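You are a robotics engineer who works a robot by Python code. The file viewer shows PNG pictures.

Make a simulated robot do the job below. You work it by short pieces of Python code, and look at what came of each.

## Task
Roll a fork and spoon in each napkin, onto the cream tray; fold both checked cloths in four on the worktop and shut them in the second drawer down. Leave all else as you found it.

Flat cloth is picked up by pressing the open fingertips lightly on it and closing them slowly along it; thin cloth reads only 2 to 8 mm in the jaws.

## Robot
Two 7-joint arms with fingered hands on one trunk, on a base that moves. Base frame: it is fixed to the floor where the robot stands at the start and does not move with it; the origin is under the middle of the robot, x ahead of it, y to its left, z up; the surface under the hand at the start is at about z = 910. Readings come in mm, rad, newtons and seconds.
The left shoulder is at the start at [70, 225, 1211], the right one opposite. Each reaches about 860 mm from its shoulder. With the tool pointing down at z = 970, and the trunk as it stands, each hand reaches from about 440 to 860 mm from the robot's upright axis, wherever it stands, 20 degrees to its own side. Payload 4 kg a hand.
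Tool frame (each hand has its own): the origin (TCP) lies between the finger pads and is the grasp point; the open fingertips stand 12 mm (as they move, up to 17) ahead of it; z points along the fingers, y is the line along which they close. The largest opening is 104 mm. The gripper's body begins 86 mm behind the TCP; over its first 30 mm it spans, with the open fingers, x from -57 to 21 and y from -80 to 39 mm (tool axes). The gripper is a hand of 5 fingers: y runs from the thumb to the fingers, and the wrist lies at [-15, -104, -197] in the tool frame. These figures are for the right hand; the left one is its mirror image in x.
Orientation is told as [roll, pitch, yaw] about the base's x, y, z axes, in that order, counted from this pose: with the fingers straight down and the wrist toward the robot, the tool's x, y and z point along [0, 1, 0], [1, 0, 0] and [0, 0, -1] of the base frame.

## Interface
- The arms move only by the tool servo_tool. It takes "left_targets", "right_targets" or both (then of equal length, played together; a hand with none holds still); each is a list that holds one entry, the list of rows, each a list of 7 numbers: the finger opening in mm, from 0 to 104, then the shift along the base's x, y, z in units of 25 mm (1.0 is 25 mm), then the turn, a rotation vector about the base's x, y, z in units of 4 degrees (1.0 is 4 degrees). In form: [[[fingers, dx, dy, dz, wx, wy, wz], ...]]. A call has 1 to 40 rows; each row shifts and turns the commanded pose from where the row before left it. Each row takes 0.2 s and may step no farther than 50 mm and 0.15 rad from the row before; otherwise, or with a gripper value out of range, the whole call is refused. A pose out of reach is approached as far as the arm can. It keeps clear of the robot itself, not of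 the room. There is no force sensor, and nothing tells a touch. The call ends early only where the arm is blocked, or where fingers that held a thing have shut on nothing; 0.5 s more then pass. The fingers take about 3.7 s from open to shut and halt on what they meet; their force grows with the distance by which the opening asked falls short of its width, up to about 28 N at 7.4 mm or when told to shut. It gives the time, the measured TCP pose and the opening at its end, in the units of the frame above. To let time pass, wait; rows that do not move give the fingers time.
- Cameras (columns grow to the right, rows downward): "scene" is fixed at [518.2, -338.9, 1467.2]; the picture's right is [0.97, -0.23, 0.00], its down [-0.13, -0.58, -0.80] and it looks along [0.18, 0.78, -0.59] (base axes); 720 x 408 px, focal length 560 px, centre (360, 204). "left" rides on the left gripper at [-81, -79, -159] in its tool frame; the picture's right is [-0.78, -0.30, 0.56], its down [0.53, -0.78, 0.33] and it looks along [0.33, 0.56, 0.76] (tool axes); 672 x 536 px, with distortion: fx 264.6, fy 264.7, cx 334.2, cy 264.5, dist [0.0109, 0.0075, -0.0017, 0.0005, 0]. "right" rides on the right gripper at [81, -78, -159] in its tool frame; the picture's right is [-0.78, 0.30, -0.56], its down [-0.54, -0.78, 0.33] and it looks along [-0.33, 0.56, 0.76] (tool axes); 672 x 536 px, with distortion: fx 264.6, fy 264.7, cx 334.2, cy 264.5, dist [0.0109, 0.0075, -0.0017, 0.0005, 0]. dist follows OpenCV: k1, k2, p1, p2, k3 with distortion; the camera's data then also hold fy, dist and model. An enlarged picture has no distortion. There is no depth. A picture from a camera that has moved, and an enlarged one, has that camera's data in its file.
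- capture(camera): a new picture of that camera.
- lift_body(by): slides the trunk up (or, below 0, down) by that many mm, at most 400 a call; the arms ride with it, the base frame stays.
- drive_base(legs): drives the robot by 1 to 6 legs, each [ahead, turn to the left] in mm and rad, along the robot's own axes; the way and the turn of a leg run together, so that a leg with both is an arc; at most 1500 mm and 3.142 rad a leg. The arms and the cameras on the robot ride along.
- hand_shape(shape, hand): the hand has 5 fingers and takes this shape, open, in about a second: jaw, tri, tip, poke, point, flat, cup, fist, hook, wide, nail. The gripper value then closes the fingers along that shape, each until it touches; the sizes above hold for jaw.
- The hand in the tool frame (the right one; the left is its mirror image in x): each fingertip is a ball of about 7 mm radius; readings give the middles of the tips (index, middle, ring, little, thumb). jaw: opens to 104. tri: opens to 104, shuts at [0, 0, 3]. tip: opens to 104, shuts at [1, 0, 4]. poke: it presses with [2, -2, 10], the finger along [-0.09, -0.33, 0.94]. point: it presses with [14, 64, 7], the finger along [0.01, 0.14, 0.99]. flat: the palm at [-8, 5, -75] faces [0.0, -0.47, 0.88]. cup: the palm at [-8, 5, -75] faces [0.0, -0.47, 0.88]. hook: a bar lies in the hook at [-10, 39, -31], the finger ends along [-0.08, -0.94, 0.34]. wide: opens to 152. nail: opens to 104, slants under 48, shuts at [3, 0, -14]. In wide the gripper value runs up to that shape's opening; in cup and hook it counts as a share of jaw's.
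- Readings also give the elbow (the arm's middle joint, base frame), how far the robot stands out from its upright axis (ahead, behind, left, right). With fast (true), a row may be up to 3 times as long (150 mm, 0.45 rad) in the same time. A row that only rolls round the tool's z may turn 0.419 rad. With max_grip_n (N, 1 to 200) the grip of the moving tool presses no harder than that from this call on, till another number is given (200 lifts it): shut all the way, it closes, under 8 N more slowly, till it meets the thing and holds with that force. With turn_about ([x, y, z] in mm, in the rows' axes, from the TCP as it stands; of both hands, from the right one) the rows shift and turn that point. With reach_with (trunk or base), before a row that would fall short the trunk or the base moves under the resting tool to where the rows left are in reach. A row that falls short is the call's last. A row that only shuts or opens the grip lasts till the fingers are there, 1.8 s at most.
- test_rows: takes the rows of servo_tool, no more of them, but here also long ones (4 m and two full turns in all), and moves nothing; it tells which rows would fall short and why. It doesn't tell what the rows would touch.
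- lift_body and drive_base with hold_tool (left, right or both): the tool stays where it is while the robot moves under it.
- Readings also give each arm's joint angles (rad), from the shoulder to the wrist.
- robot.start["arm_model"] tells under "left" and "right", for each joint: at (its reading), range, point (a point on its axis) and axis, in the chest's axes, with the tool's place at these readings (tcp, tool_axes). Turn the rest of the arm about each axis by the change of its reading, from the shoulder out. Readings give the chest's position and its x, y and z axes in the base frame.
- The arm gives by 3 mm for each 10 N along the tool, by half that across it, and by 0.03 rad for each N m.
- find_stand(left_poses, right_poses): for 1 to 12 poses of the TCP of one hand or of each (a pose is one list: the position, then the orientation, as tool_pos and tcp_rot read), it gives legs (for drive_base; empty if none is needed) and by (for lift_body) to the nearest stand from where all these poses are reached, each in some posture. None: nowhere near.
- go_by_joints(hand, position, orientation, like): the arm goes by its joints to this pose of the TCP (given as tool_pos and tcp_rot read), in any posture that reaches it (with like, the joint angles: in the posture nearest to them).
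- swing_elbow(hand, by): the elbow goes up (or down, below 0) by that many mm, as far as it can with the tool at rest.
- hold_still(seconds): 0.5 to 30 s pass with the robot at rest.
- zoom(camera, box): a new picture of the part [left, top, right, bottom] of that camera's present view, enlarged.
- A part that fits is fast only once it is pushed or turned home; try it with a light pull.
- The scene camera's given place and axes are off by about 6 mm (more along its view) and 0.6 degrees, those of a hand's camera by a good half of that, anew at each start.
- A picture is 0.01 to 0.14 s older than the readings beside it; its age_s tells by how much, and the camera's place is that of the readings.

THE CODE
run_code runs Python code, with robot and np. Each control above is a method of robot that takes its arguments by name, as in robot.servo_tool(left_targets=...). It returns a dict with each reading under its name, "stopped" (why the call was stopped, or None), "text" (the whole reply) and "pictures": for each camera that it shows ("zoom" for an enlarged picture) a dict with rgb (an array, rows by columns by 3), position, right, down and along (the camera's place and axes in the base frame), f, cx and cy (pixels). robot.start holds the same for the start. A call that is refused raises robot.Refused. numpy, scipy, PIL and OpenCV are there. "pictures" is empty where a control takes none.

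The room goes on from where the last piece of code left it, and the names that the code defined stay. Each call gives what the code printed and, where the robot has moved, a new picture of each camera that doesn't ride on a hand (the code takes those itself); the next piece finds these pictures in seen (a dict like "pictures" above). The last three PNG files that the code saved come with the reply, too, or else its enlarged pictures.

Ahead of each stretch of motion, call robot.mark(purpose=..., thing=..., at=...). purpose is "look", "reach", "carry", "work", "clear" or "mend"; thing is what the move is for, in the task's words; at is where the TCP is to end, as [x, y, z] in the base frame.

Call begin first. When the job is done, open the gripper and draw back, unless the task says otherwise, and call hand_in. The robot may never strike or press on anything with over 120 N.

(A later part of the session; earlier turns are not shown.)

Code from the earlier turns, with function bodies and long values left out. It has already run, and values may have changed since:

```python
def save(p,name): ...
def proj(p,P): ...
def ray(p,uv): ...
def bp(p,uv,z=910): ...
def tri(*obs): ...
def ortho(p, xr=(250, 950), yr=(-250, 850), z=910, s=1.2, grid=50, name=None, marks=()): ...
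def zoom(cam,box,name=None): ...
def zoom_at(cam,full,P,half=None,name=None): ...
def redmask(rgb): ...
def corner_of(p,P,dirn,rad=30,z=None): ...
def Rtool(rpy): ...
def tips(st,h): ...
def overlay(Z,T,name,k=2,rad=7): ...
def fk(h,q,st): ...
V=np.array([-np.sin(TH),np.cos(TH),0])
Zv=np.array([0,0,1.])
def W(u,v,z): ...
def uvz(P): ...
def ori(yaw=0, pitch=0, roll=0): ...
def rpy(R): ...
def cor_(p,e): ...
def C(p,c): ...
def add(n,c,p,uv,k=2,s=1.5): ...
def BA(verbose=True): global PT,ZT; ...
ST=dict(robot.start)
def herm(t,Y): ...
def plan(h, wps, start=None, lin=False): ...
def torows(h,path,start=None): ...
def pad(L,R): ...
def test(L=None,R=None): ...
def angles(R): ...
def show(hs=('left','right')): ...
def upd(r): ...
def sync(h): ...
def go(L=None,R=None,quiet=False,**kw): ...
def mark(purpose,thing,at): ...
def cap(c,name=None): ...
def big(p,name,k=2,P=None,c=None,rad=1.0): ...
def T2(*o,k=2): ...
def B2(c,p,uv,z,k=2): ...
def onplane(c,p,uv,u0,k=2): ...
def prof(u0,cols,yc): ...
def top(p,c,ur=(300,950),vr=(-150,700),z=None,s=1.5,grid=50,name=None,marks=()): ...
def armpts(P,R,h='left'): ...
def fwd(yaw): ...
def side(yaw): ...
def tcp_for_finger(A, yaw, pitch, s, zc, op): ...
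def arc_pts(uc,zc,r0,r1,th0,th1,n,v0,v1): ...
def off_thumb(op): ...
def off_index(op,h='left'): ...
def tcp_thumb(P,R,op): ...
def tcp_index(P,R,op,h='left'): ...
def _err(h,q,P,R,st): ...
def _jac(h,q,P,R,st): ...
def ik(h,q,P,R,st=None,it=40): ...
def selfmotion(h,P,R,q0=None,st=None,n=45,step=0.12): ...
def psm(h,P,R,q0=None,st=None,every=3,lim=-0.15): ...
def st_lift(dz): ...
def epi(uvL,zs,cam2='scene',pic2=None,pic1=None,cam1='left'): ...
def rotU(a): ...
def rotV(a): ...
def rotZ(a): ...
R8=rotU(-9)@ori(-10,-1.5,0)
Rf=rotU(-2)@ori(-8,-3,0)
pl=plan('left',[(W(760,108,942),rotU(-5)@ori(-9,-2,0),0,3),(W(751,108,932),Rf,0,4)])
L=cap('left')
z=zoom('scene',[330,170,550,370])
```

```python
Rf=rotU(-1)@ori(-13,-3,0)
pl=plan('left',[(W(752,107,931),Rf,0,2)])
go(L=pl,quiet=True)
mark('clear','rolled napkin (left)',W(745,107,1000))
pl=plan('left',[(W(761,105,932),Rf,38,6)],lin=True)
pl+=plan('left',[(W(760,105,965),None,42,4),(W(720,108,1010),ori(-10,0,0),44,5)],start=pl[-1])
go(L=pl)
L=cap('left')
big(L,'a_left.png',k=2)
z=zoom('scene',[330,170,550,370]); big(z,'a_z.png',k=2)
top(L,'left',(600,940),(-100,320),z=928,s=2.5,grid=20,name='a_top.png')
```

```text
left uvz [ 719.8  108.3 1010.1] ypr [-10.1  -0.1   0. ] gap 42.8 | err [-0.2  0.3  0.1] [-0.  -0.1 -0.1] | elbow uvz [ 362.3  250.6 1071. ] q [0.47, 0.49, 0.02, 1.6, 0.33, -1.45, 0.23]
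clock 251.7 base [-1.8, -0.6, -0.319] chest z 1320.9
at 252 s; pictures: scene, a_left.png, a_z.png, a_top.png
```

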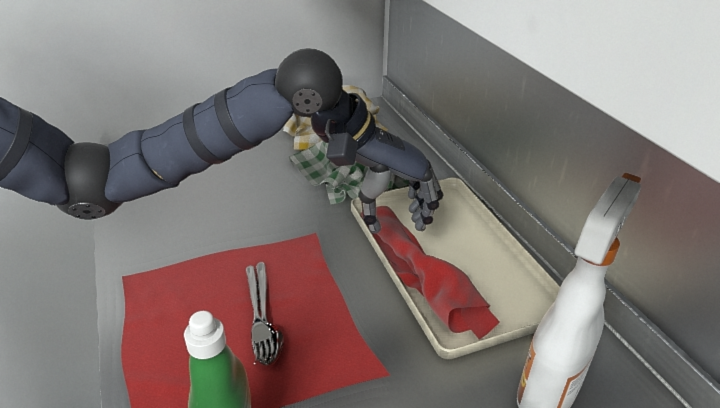

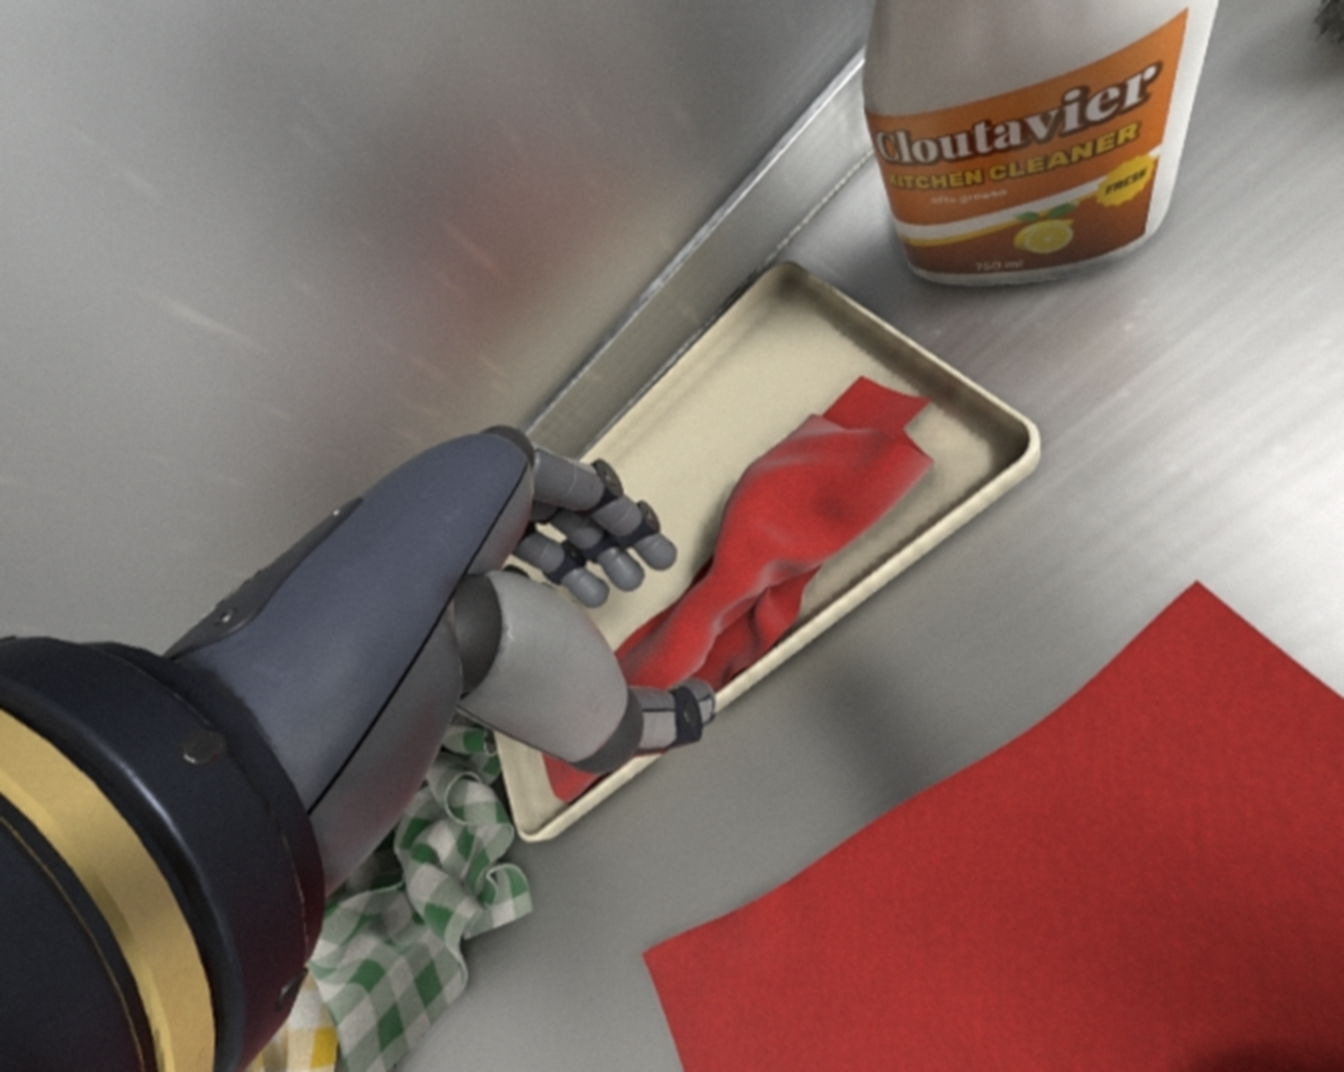

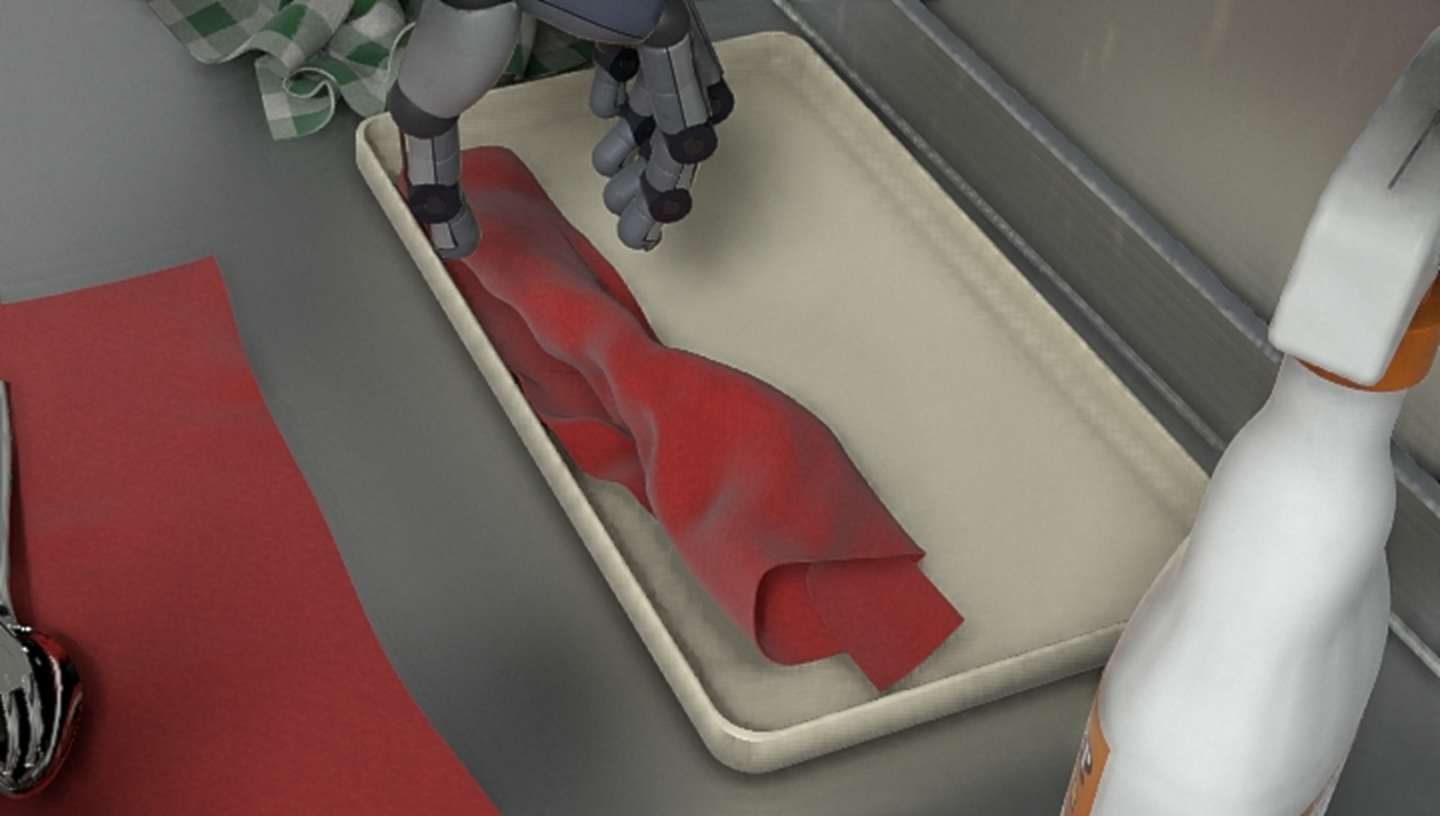

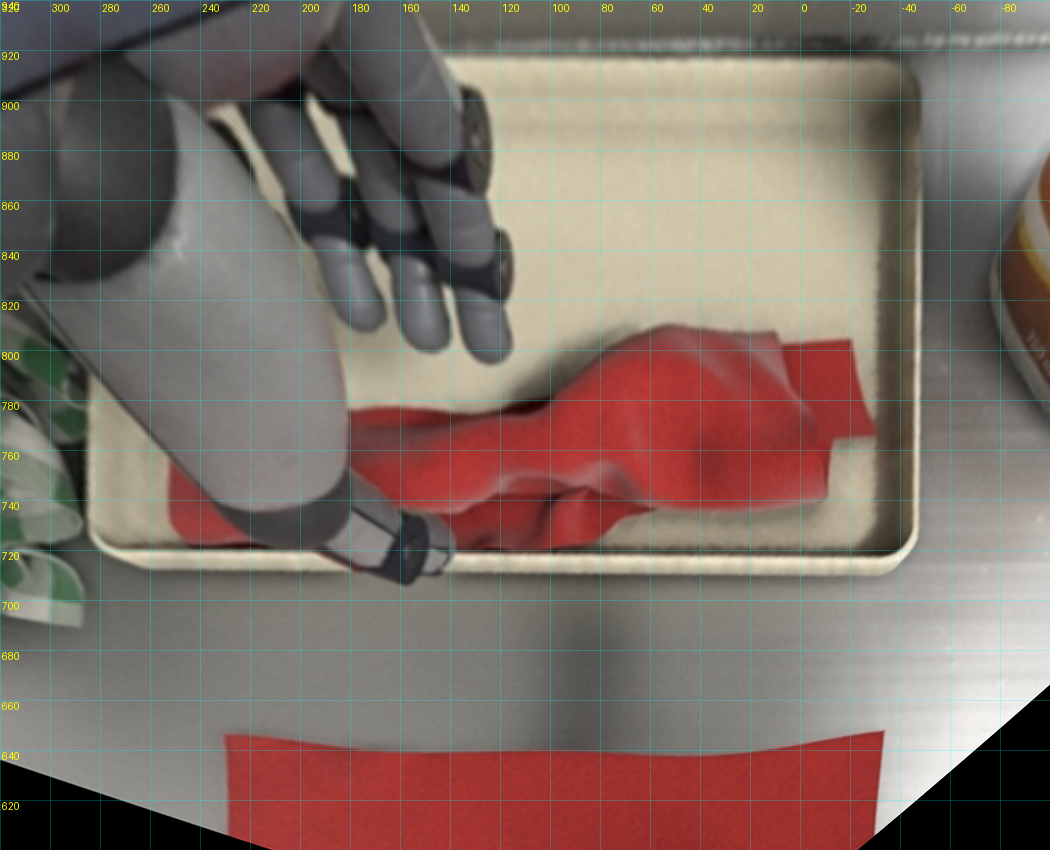

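```python
Rg=ori(-86,8,0); op=46
Pa=tcp_index(W(617,72,917.2),Rg,op); print(uvz(Pa),armpts(Pa,Rg,'left'))
pl=plan('left',[(W(665,108,995),ori(-50,4,0),45,7),(Pa+Zv*22,Rg,op,7)])
test(L=pl); psm('left',Pa,Rg,every=8)
mark('reach','napkin (right): far edge',Pa)
go(L=pl)
print(np.round([uvz(t) for t in tips(ST,'left')],1))
L=cap('left'); S=cap('scene')
big(L,'a_left.png',k=2)
top(L,'left',(340,700),(-120,300),z=912,s=2.5,grid=20,name='a_top.png')
top(S,'scene',(340,700),(-120,300),z=912,s=2.5,grid=20,name='a_top2.png')
```

```text
[621.  101.5 925.4] {'wrist': array([ 630.6,  177.9, 1135. ]), 'cam': array([ 536.3,  150.8, 1093.7])}
every row is in reach
elbow [ 474.  100. 1392.] q [ 1.9  0.2  2.7  1.4 -1.8 -0.9 -2.5] margin -0.14 j3
elbow [ 443.    3. 1310.] q [ 1.6 -0.1  2.2  1.4 -1.3 -1.4 -2.5] margin 0.25 j2
elbow [ 398.  -19. 1197.] q [ 1.2 -0.3  1.6  1.4 -0.8 -1.7 -2.3] margin 0.12 j2
elbow [ 360.   30. 1100.] q [ 0.8 -0.2  1.1  1.4 -0.3 -1.9 -1.9] margin 0.07 j6
elbow [ 337.  129. 1046.] q [ 0.5  0.1  0.6  1.4  0.3 -1.9 -1.5] margin 0.07 j6
elbow [ 340.  254. 1056.] q [ 0.4  0.5  0.1  1.4  0.9 -1.7 -1.1] margin 0.32 j6
elbow [ 370.  347. 1134.] q [ 0.5  0.9 -0.5  1.4  1.4 -1.3 -0.9] margin 0.72 j6
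elbow [ 402.  372. 1217.] q [ 0.9  1.1 -1.1  1.4  1.7 -1.  -0.9] margin 1.04 j6
elbow [ 427.  363. 1281.] q [ 1.4  1.1 -1.9  1.4  2.  -0.7 -1. ] margin 0.70 j3
elbow [ 451.  328. 1340.] q [ 1.8  1.  -2.5  1.4  2.5 -0.5 -1.3] margin 0.08 j3
left uvz [620.3 102.5 947.8] ypr [-86.1   7.9   0. ] gap 44.4 | err [-0.6  1.   0.4] [-0.1 -0.  -0.1] | elbow uvz [ 353.8  303.1 1087. ] q [0.4, 0.66, -0.09, 1.49, 1.1, -1.58, -0.98]
clock 255.0 base [-1.8, -0.6, -0.319] chest z 1320.7
[[616.2  73.1 939.6]
 [633.5  74.4 939.6]
 [649.4  74.9 943.8]
 [665.6  72.2 955.5]
 [618.9 132.2 948.9]]
at 255 s; pictures: scene, a_left.png, a_top.png, a_top2.png
```

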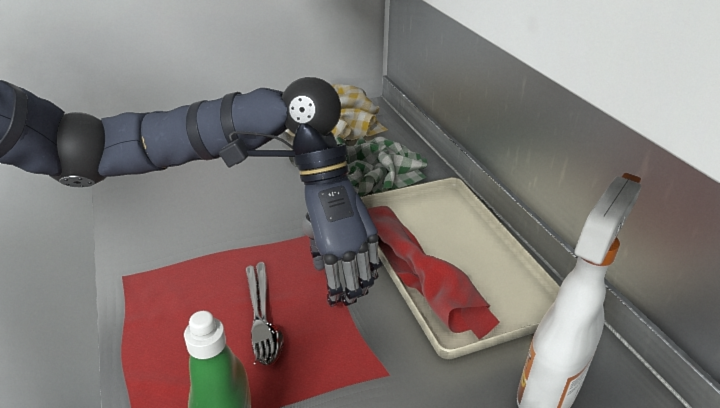

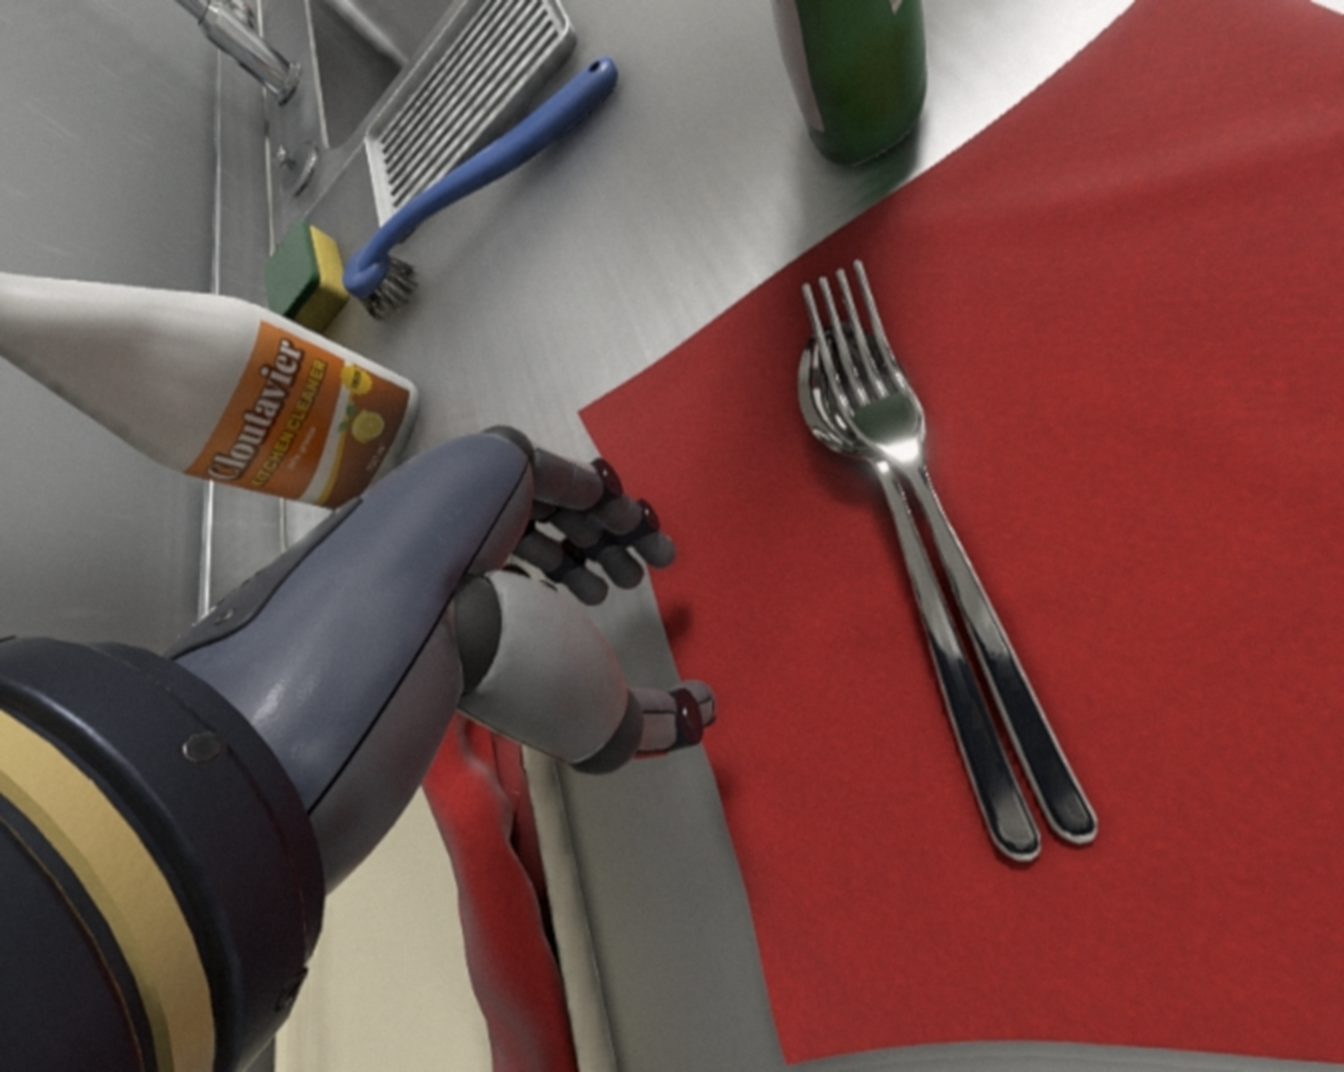

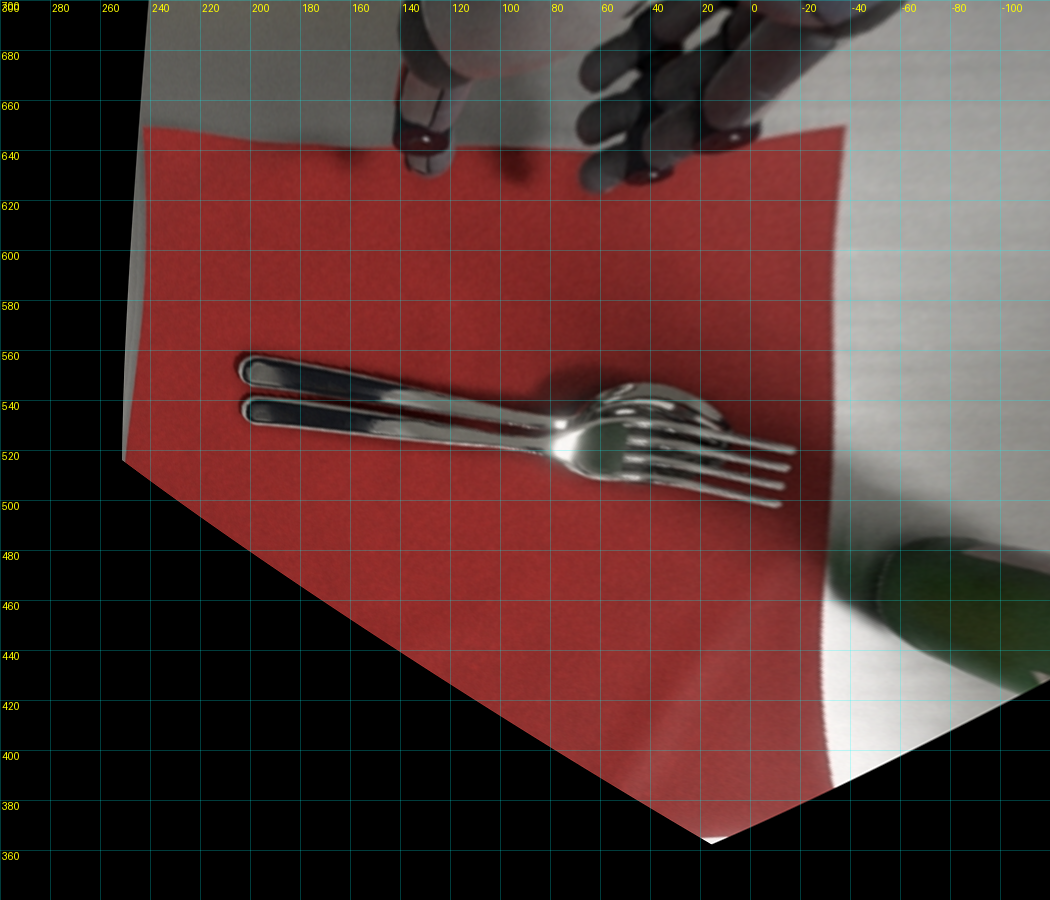

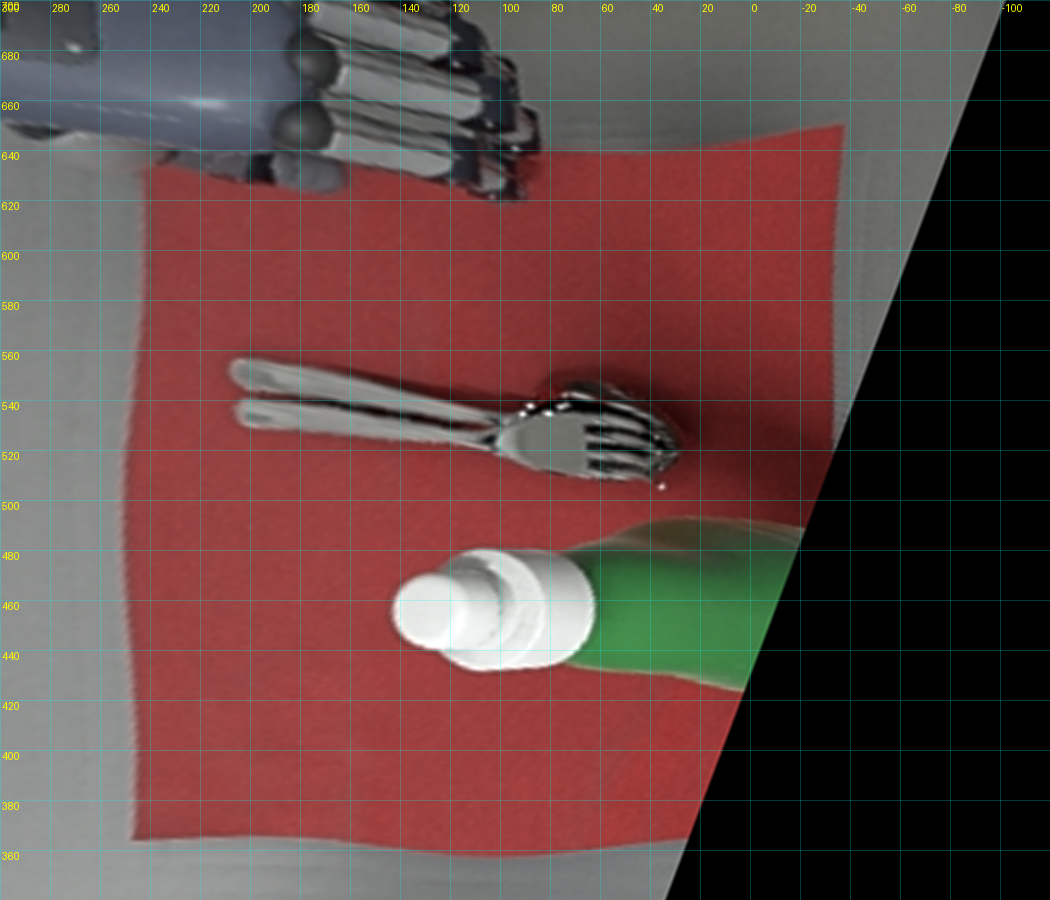

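```python
Pa=tcp_index(W(620,72,917.0),Rg,op)
mark('work','napkin (right): raise a ruck at the far edge',Pa+V*36)
pl=plan('left',[(Pa,None,46,4)])
pl+=plan('left',[(Pa+V*36,None,None,7)],start=pl[-1])
go(L=pl)
print(np.round([uvz(t) for t in tips(ST,'left')],1))
L=cap('left')
big(L,'a_left.png',k=2)
zl=zoom('left',[260,230,460,430]); big(zl,'a_zl.png',k=2)
```

```text
left uvz [623.  137.8 926.5] ypr [-86.    7.7  -0. ] gap 44.6 | err [-1.   0.3  1.3] [-0.3 -0.1  0. ] | elbow uvz [ 343.7  319.4 1089. ] q [0.34, 0.7, -0.05, 1.43, 1.14, -1.54, -1.08]
clock 257.4 base [-1.8, -0.6, -0.319] chest z 1320.7
[[618.9 108.4 918.4]
 [636.2 109.8 918.4]
 [652.1 110.3 922.6]
 [668.3 107.7 934.3]
 [621.5 167.5 927.5]]
at 257 s; pictures: scene, a_left.png, a_zl.png
```

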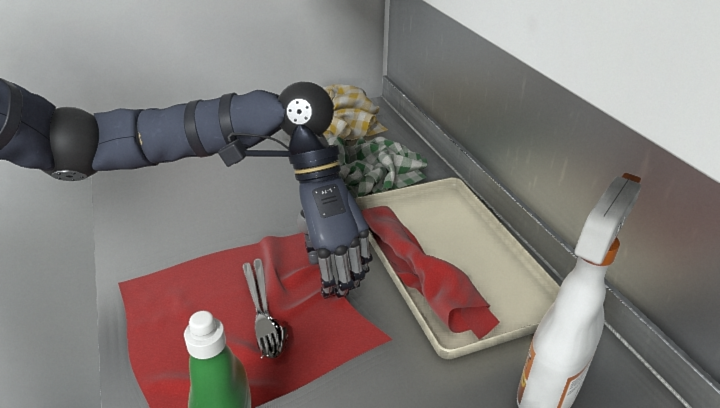

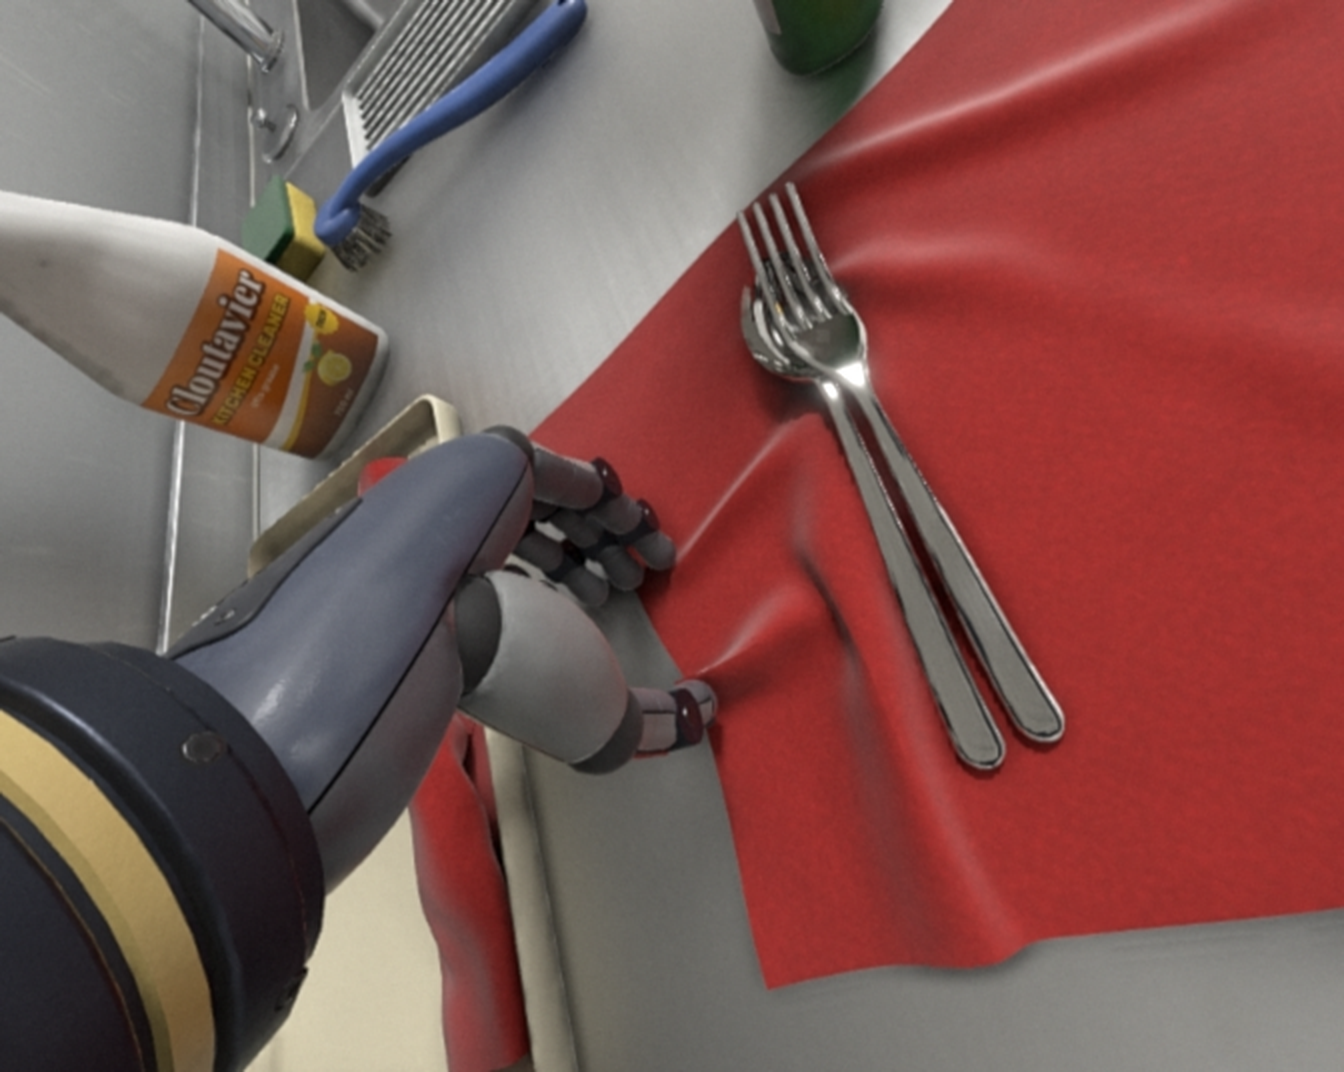

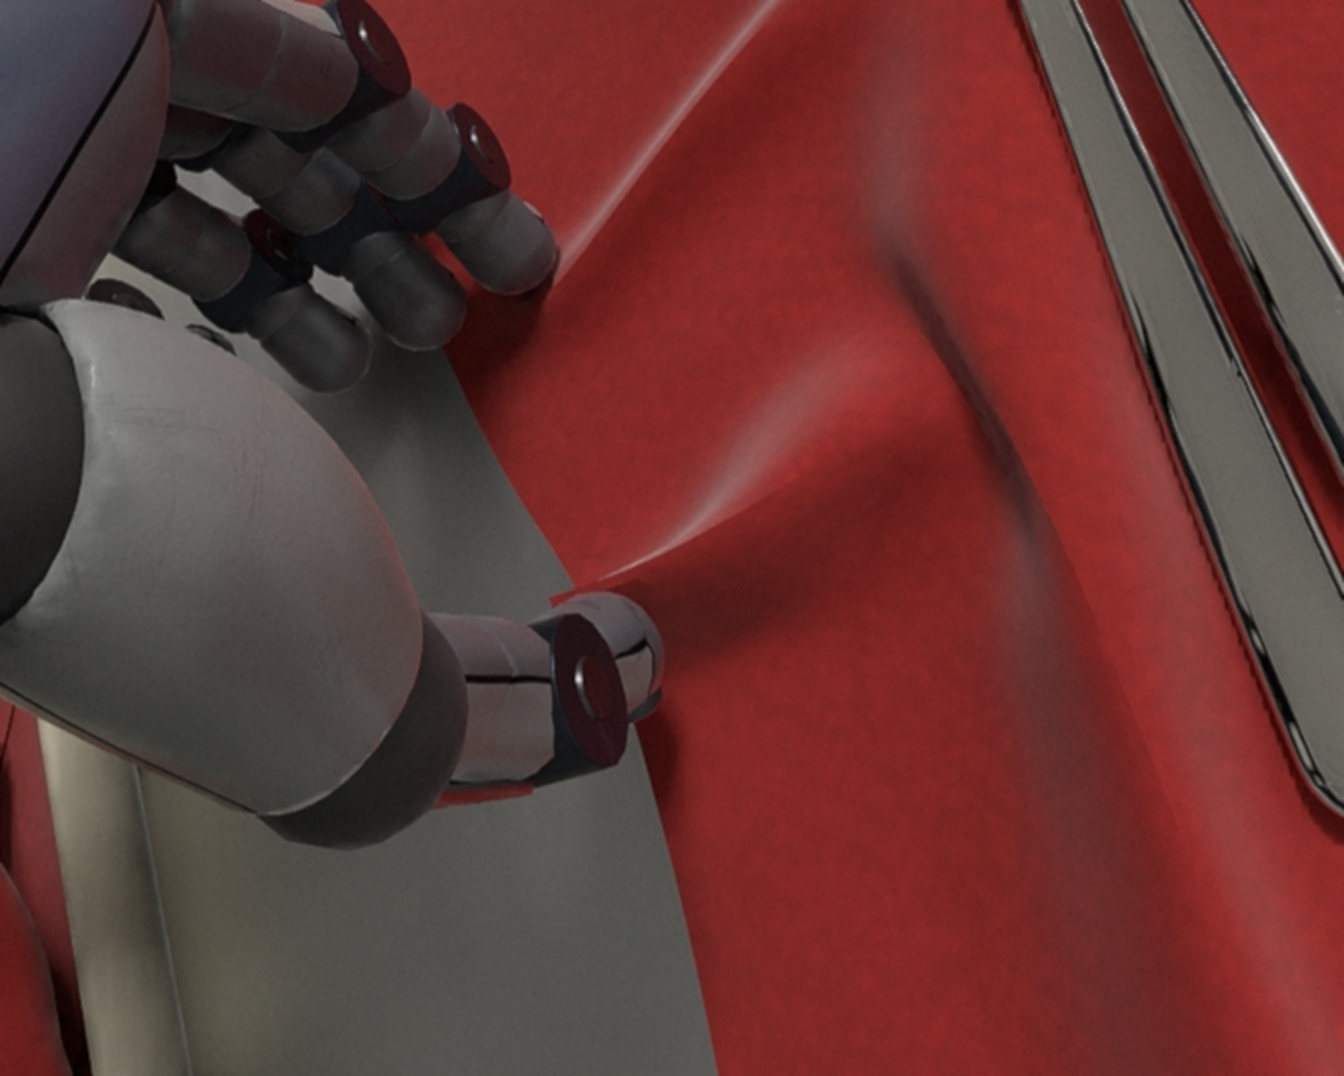

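```python
mark('reach','napkin (right): pinch the ruck',W(622,146,923.6))
R2_=ori(-86,-1,0)
pl=plan('left',[(W(622,140,923.7),R2_,46,3)])
pl+=plan('left',[(W(621,146,923.5),None,8,7)],start=pl[-1],lin=True)
pl+=[(pl[-1][0],R2_,0)]*3
go(L=pl,max_grip_n=12)
print(np.round([uvz(t) for t in tips(ST,'left')],1))
L=cap('left')
big(L,'a_left.png',k=2)
zl=zoom('left',[260,230,460,430]); big(zl,'a_zl.png',k=2)
top(L,'left',(340,700),(-120,300),z=912,s=2.5,grid=20,name='a_top.png')
```

```text
left uvz [620.5 146.4 924.3] ypr [-86.   -1.1  -0.1] gap 0.0 | err [-0.5  0.4  0.8] [-0.1  0.1  0. ] | elbow uvz [ 328.7  328.3 1083. ] q [0.27, 0.7, 0.06, 1.39, 1.27, -1.5, -1.19]
clock 263.0 base [-1.8, -0.6, -0.319] chest z 1320.7
[[614.7 139.9 920.2]
 [631.5 146.7 920. ]
 [648.6 149.5 923.3]
 [663.7 147.4 936.3]
 [623.2 149.5 920.1]]
at 264 s; pictures: scene, a_left.png, a_zl.png, a_top.png
```

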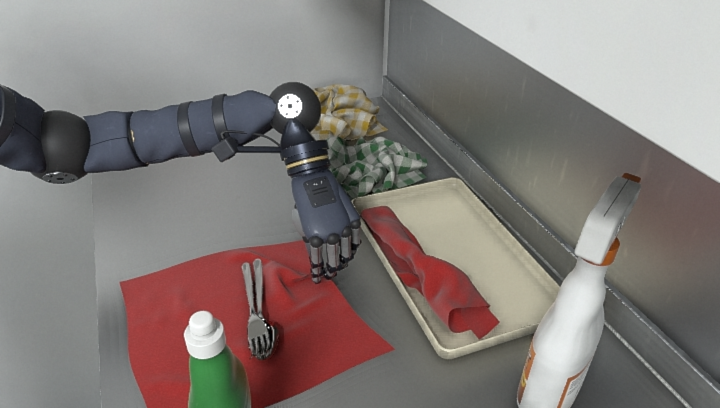

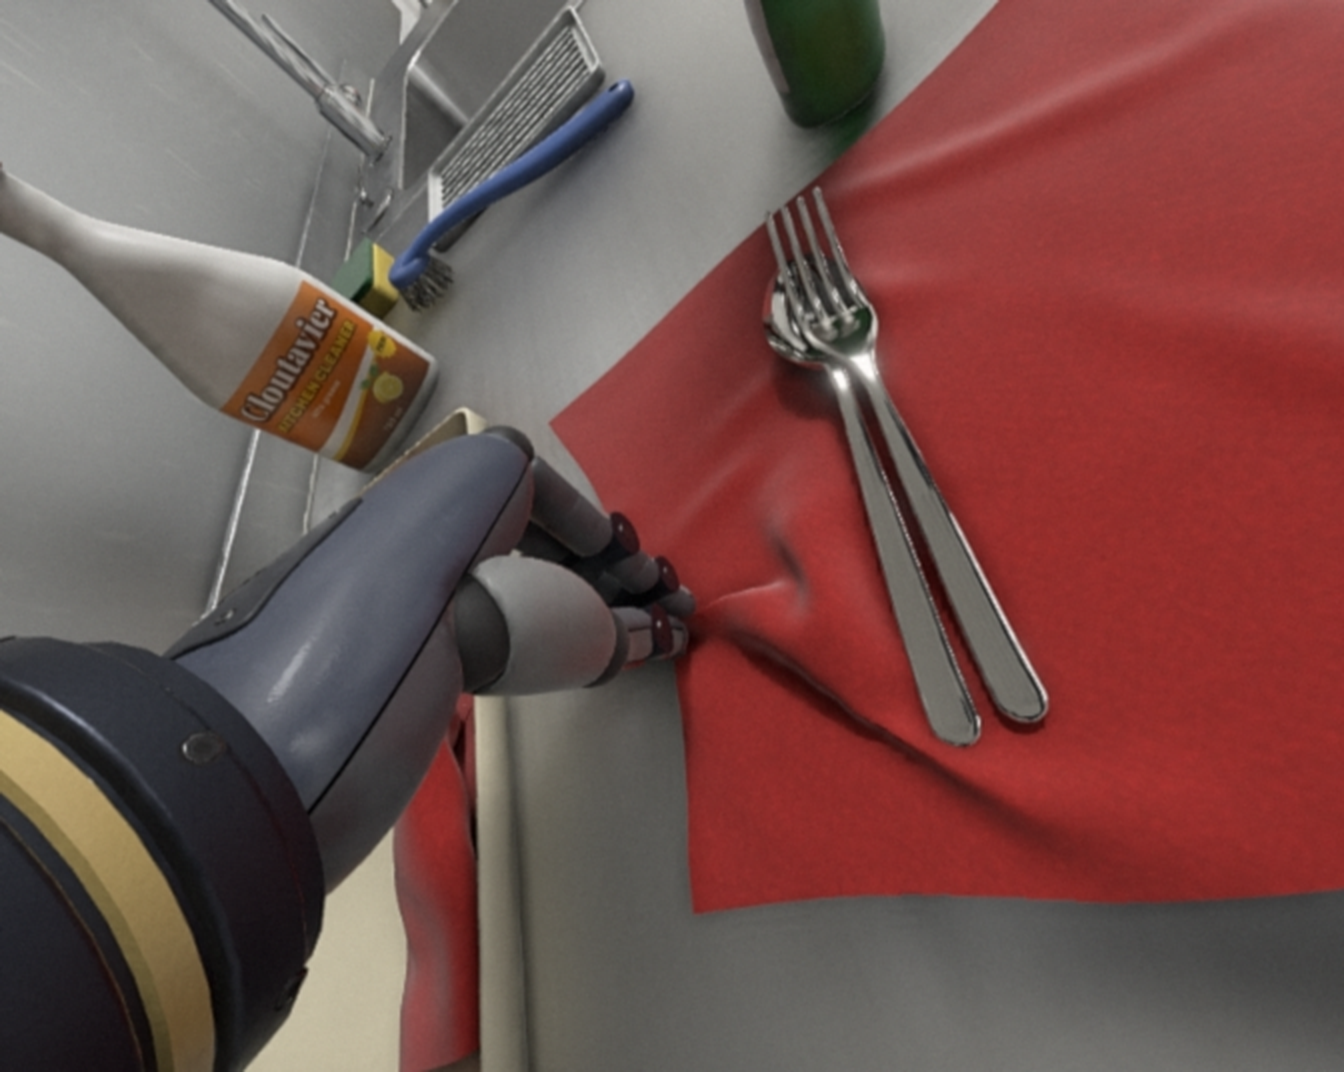

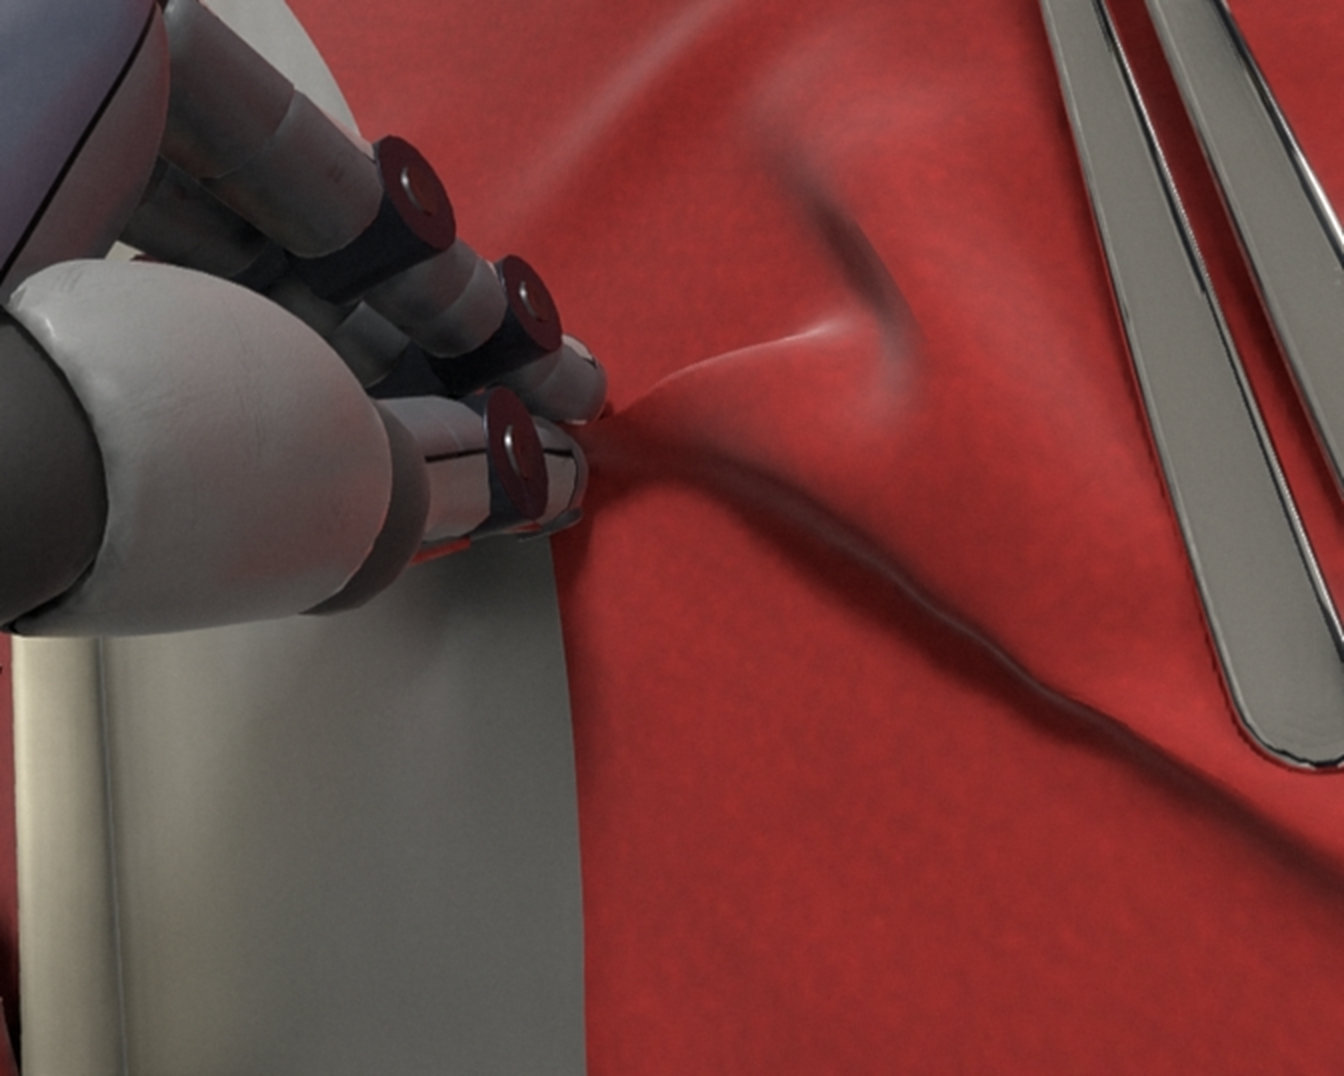

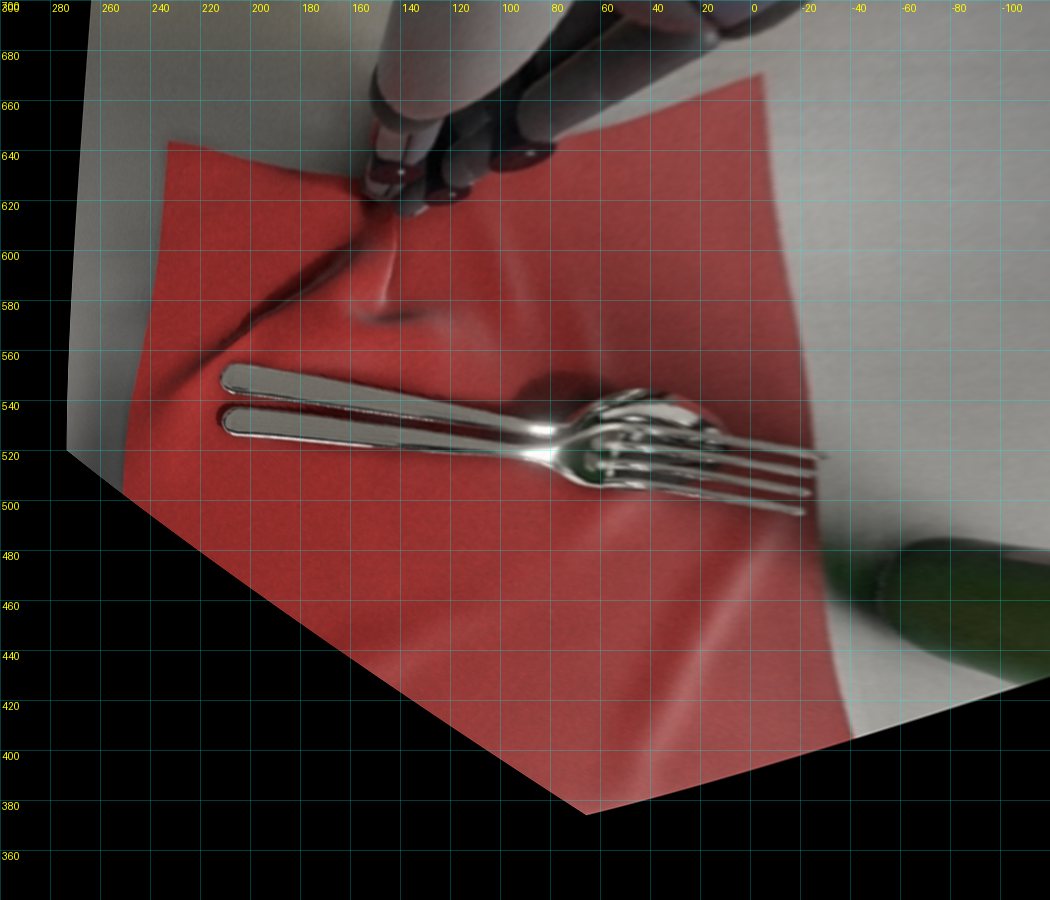

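```python
mark('work','napkin (right): fold the far edge over fork and spoon',W(500,128,945))
pl=plan('left',[(W(619,145,934),None,0,2),(W(610,142,955),rotV(-5)@R2_,0,3)],lin=True)
go(L=pl)
print(np.round([uvz(t) for t in tips(ST,'left')],1))
L=cap('left')
big(L,'a_left.png',k=2)
z=zoom('scene',[200,190,440,400]); big(z,'a_z.png',k=2)
```

```text
left uvz [609.9 142.5 956. ] ypr [-86.1  -1.4   4.9] gap 0.0 | err [-0.1  0.5  1. ] [-0.   0.1  0. ] | elbow uvz [ 311.5  343.7 1082. ] q [0.19, 0.72, 0.12, 1.58, 1.27, -1.48, -1.12]
clock 265.4 base [-1.8, -0.6, -0.319] chest z 1320.7
[[606.  135.1 950.8]
 [621.2 141.6 951.7]
 [637.9 145.6 957.5]
 [651.8 143.5 971.7]
 [613.3 146.  953.1]]
at 266 s; pictures: scene, a_left.png, a_z.png
```

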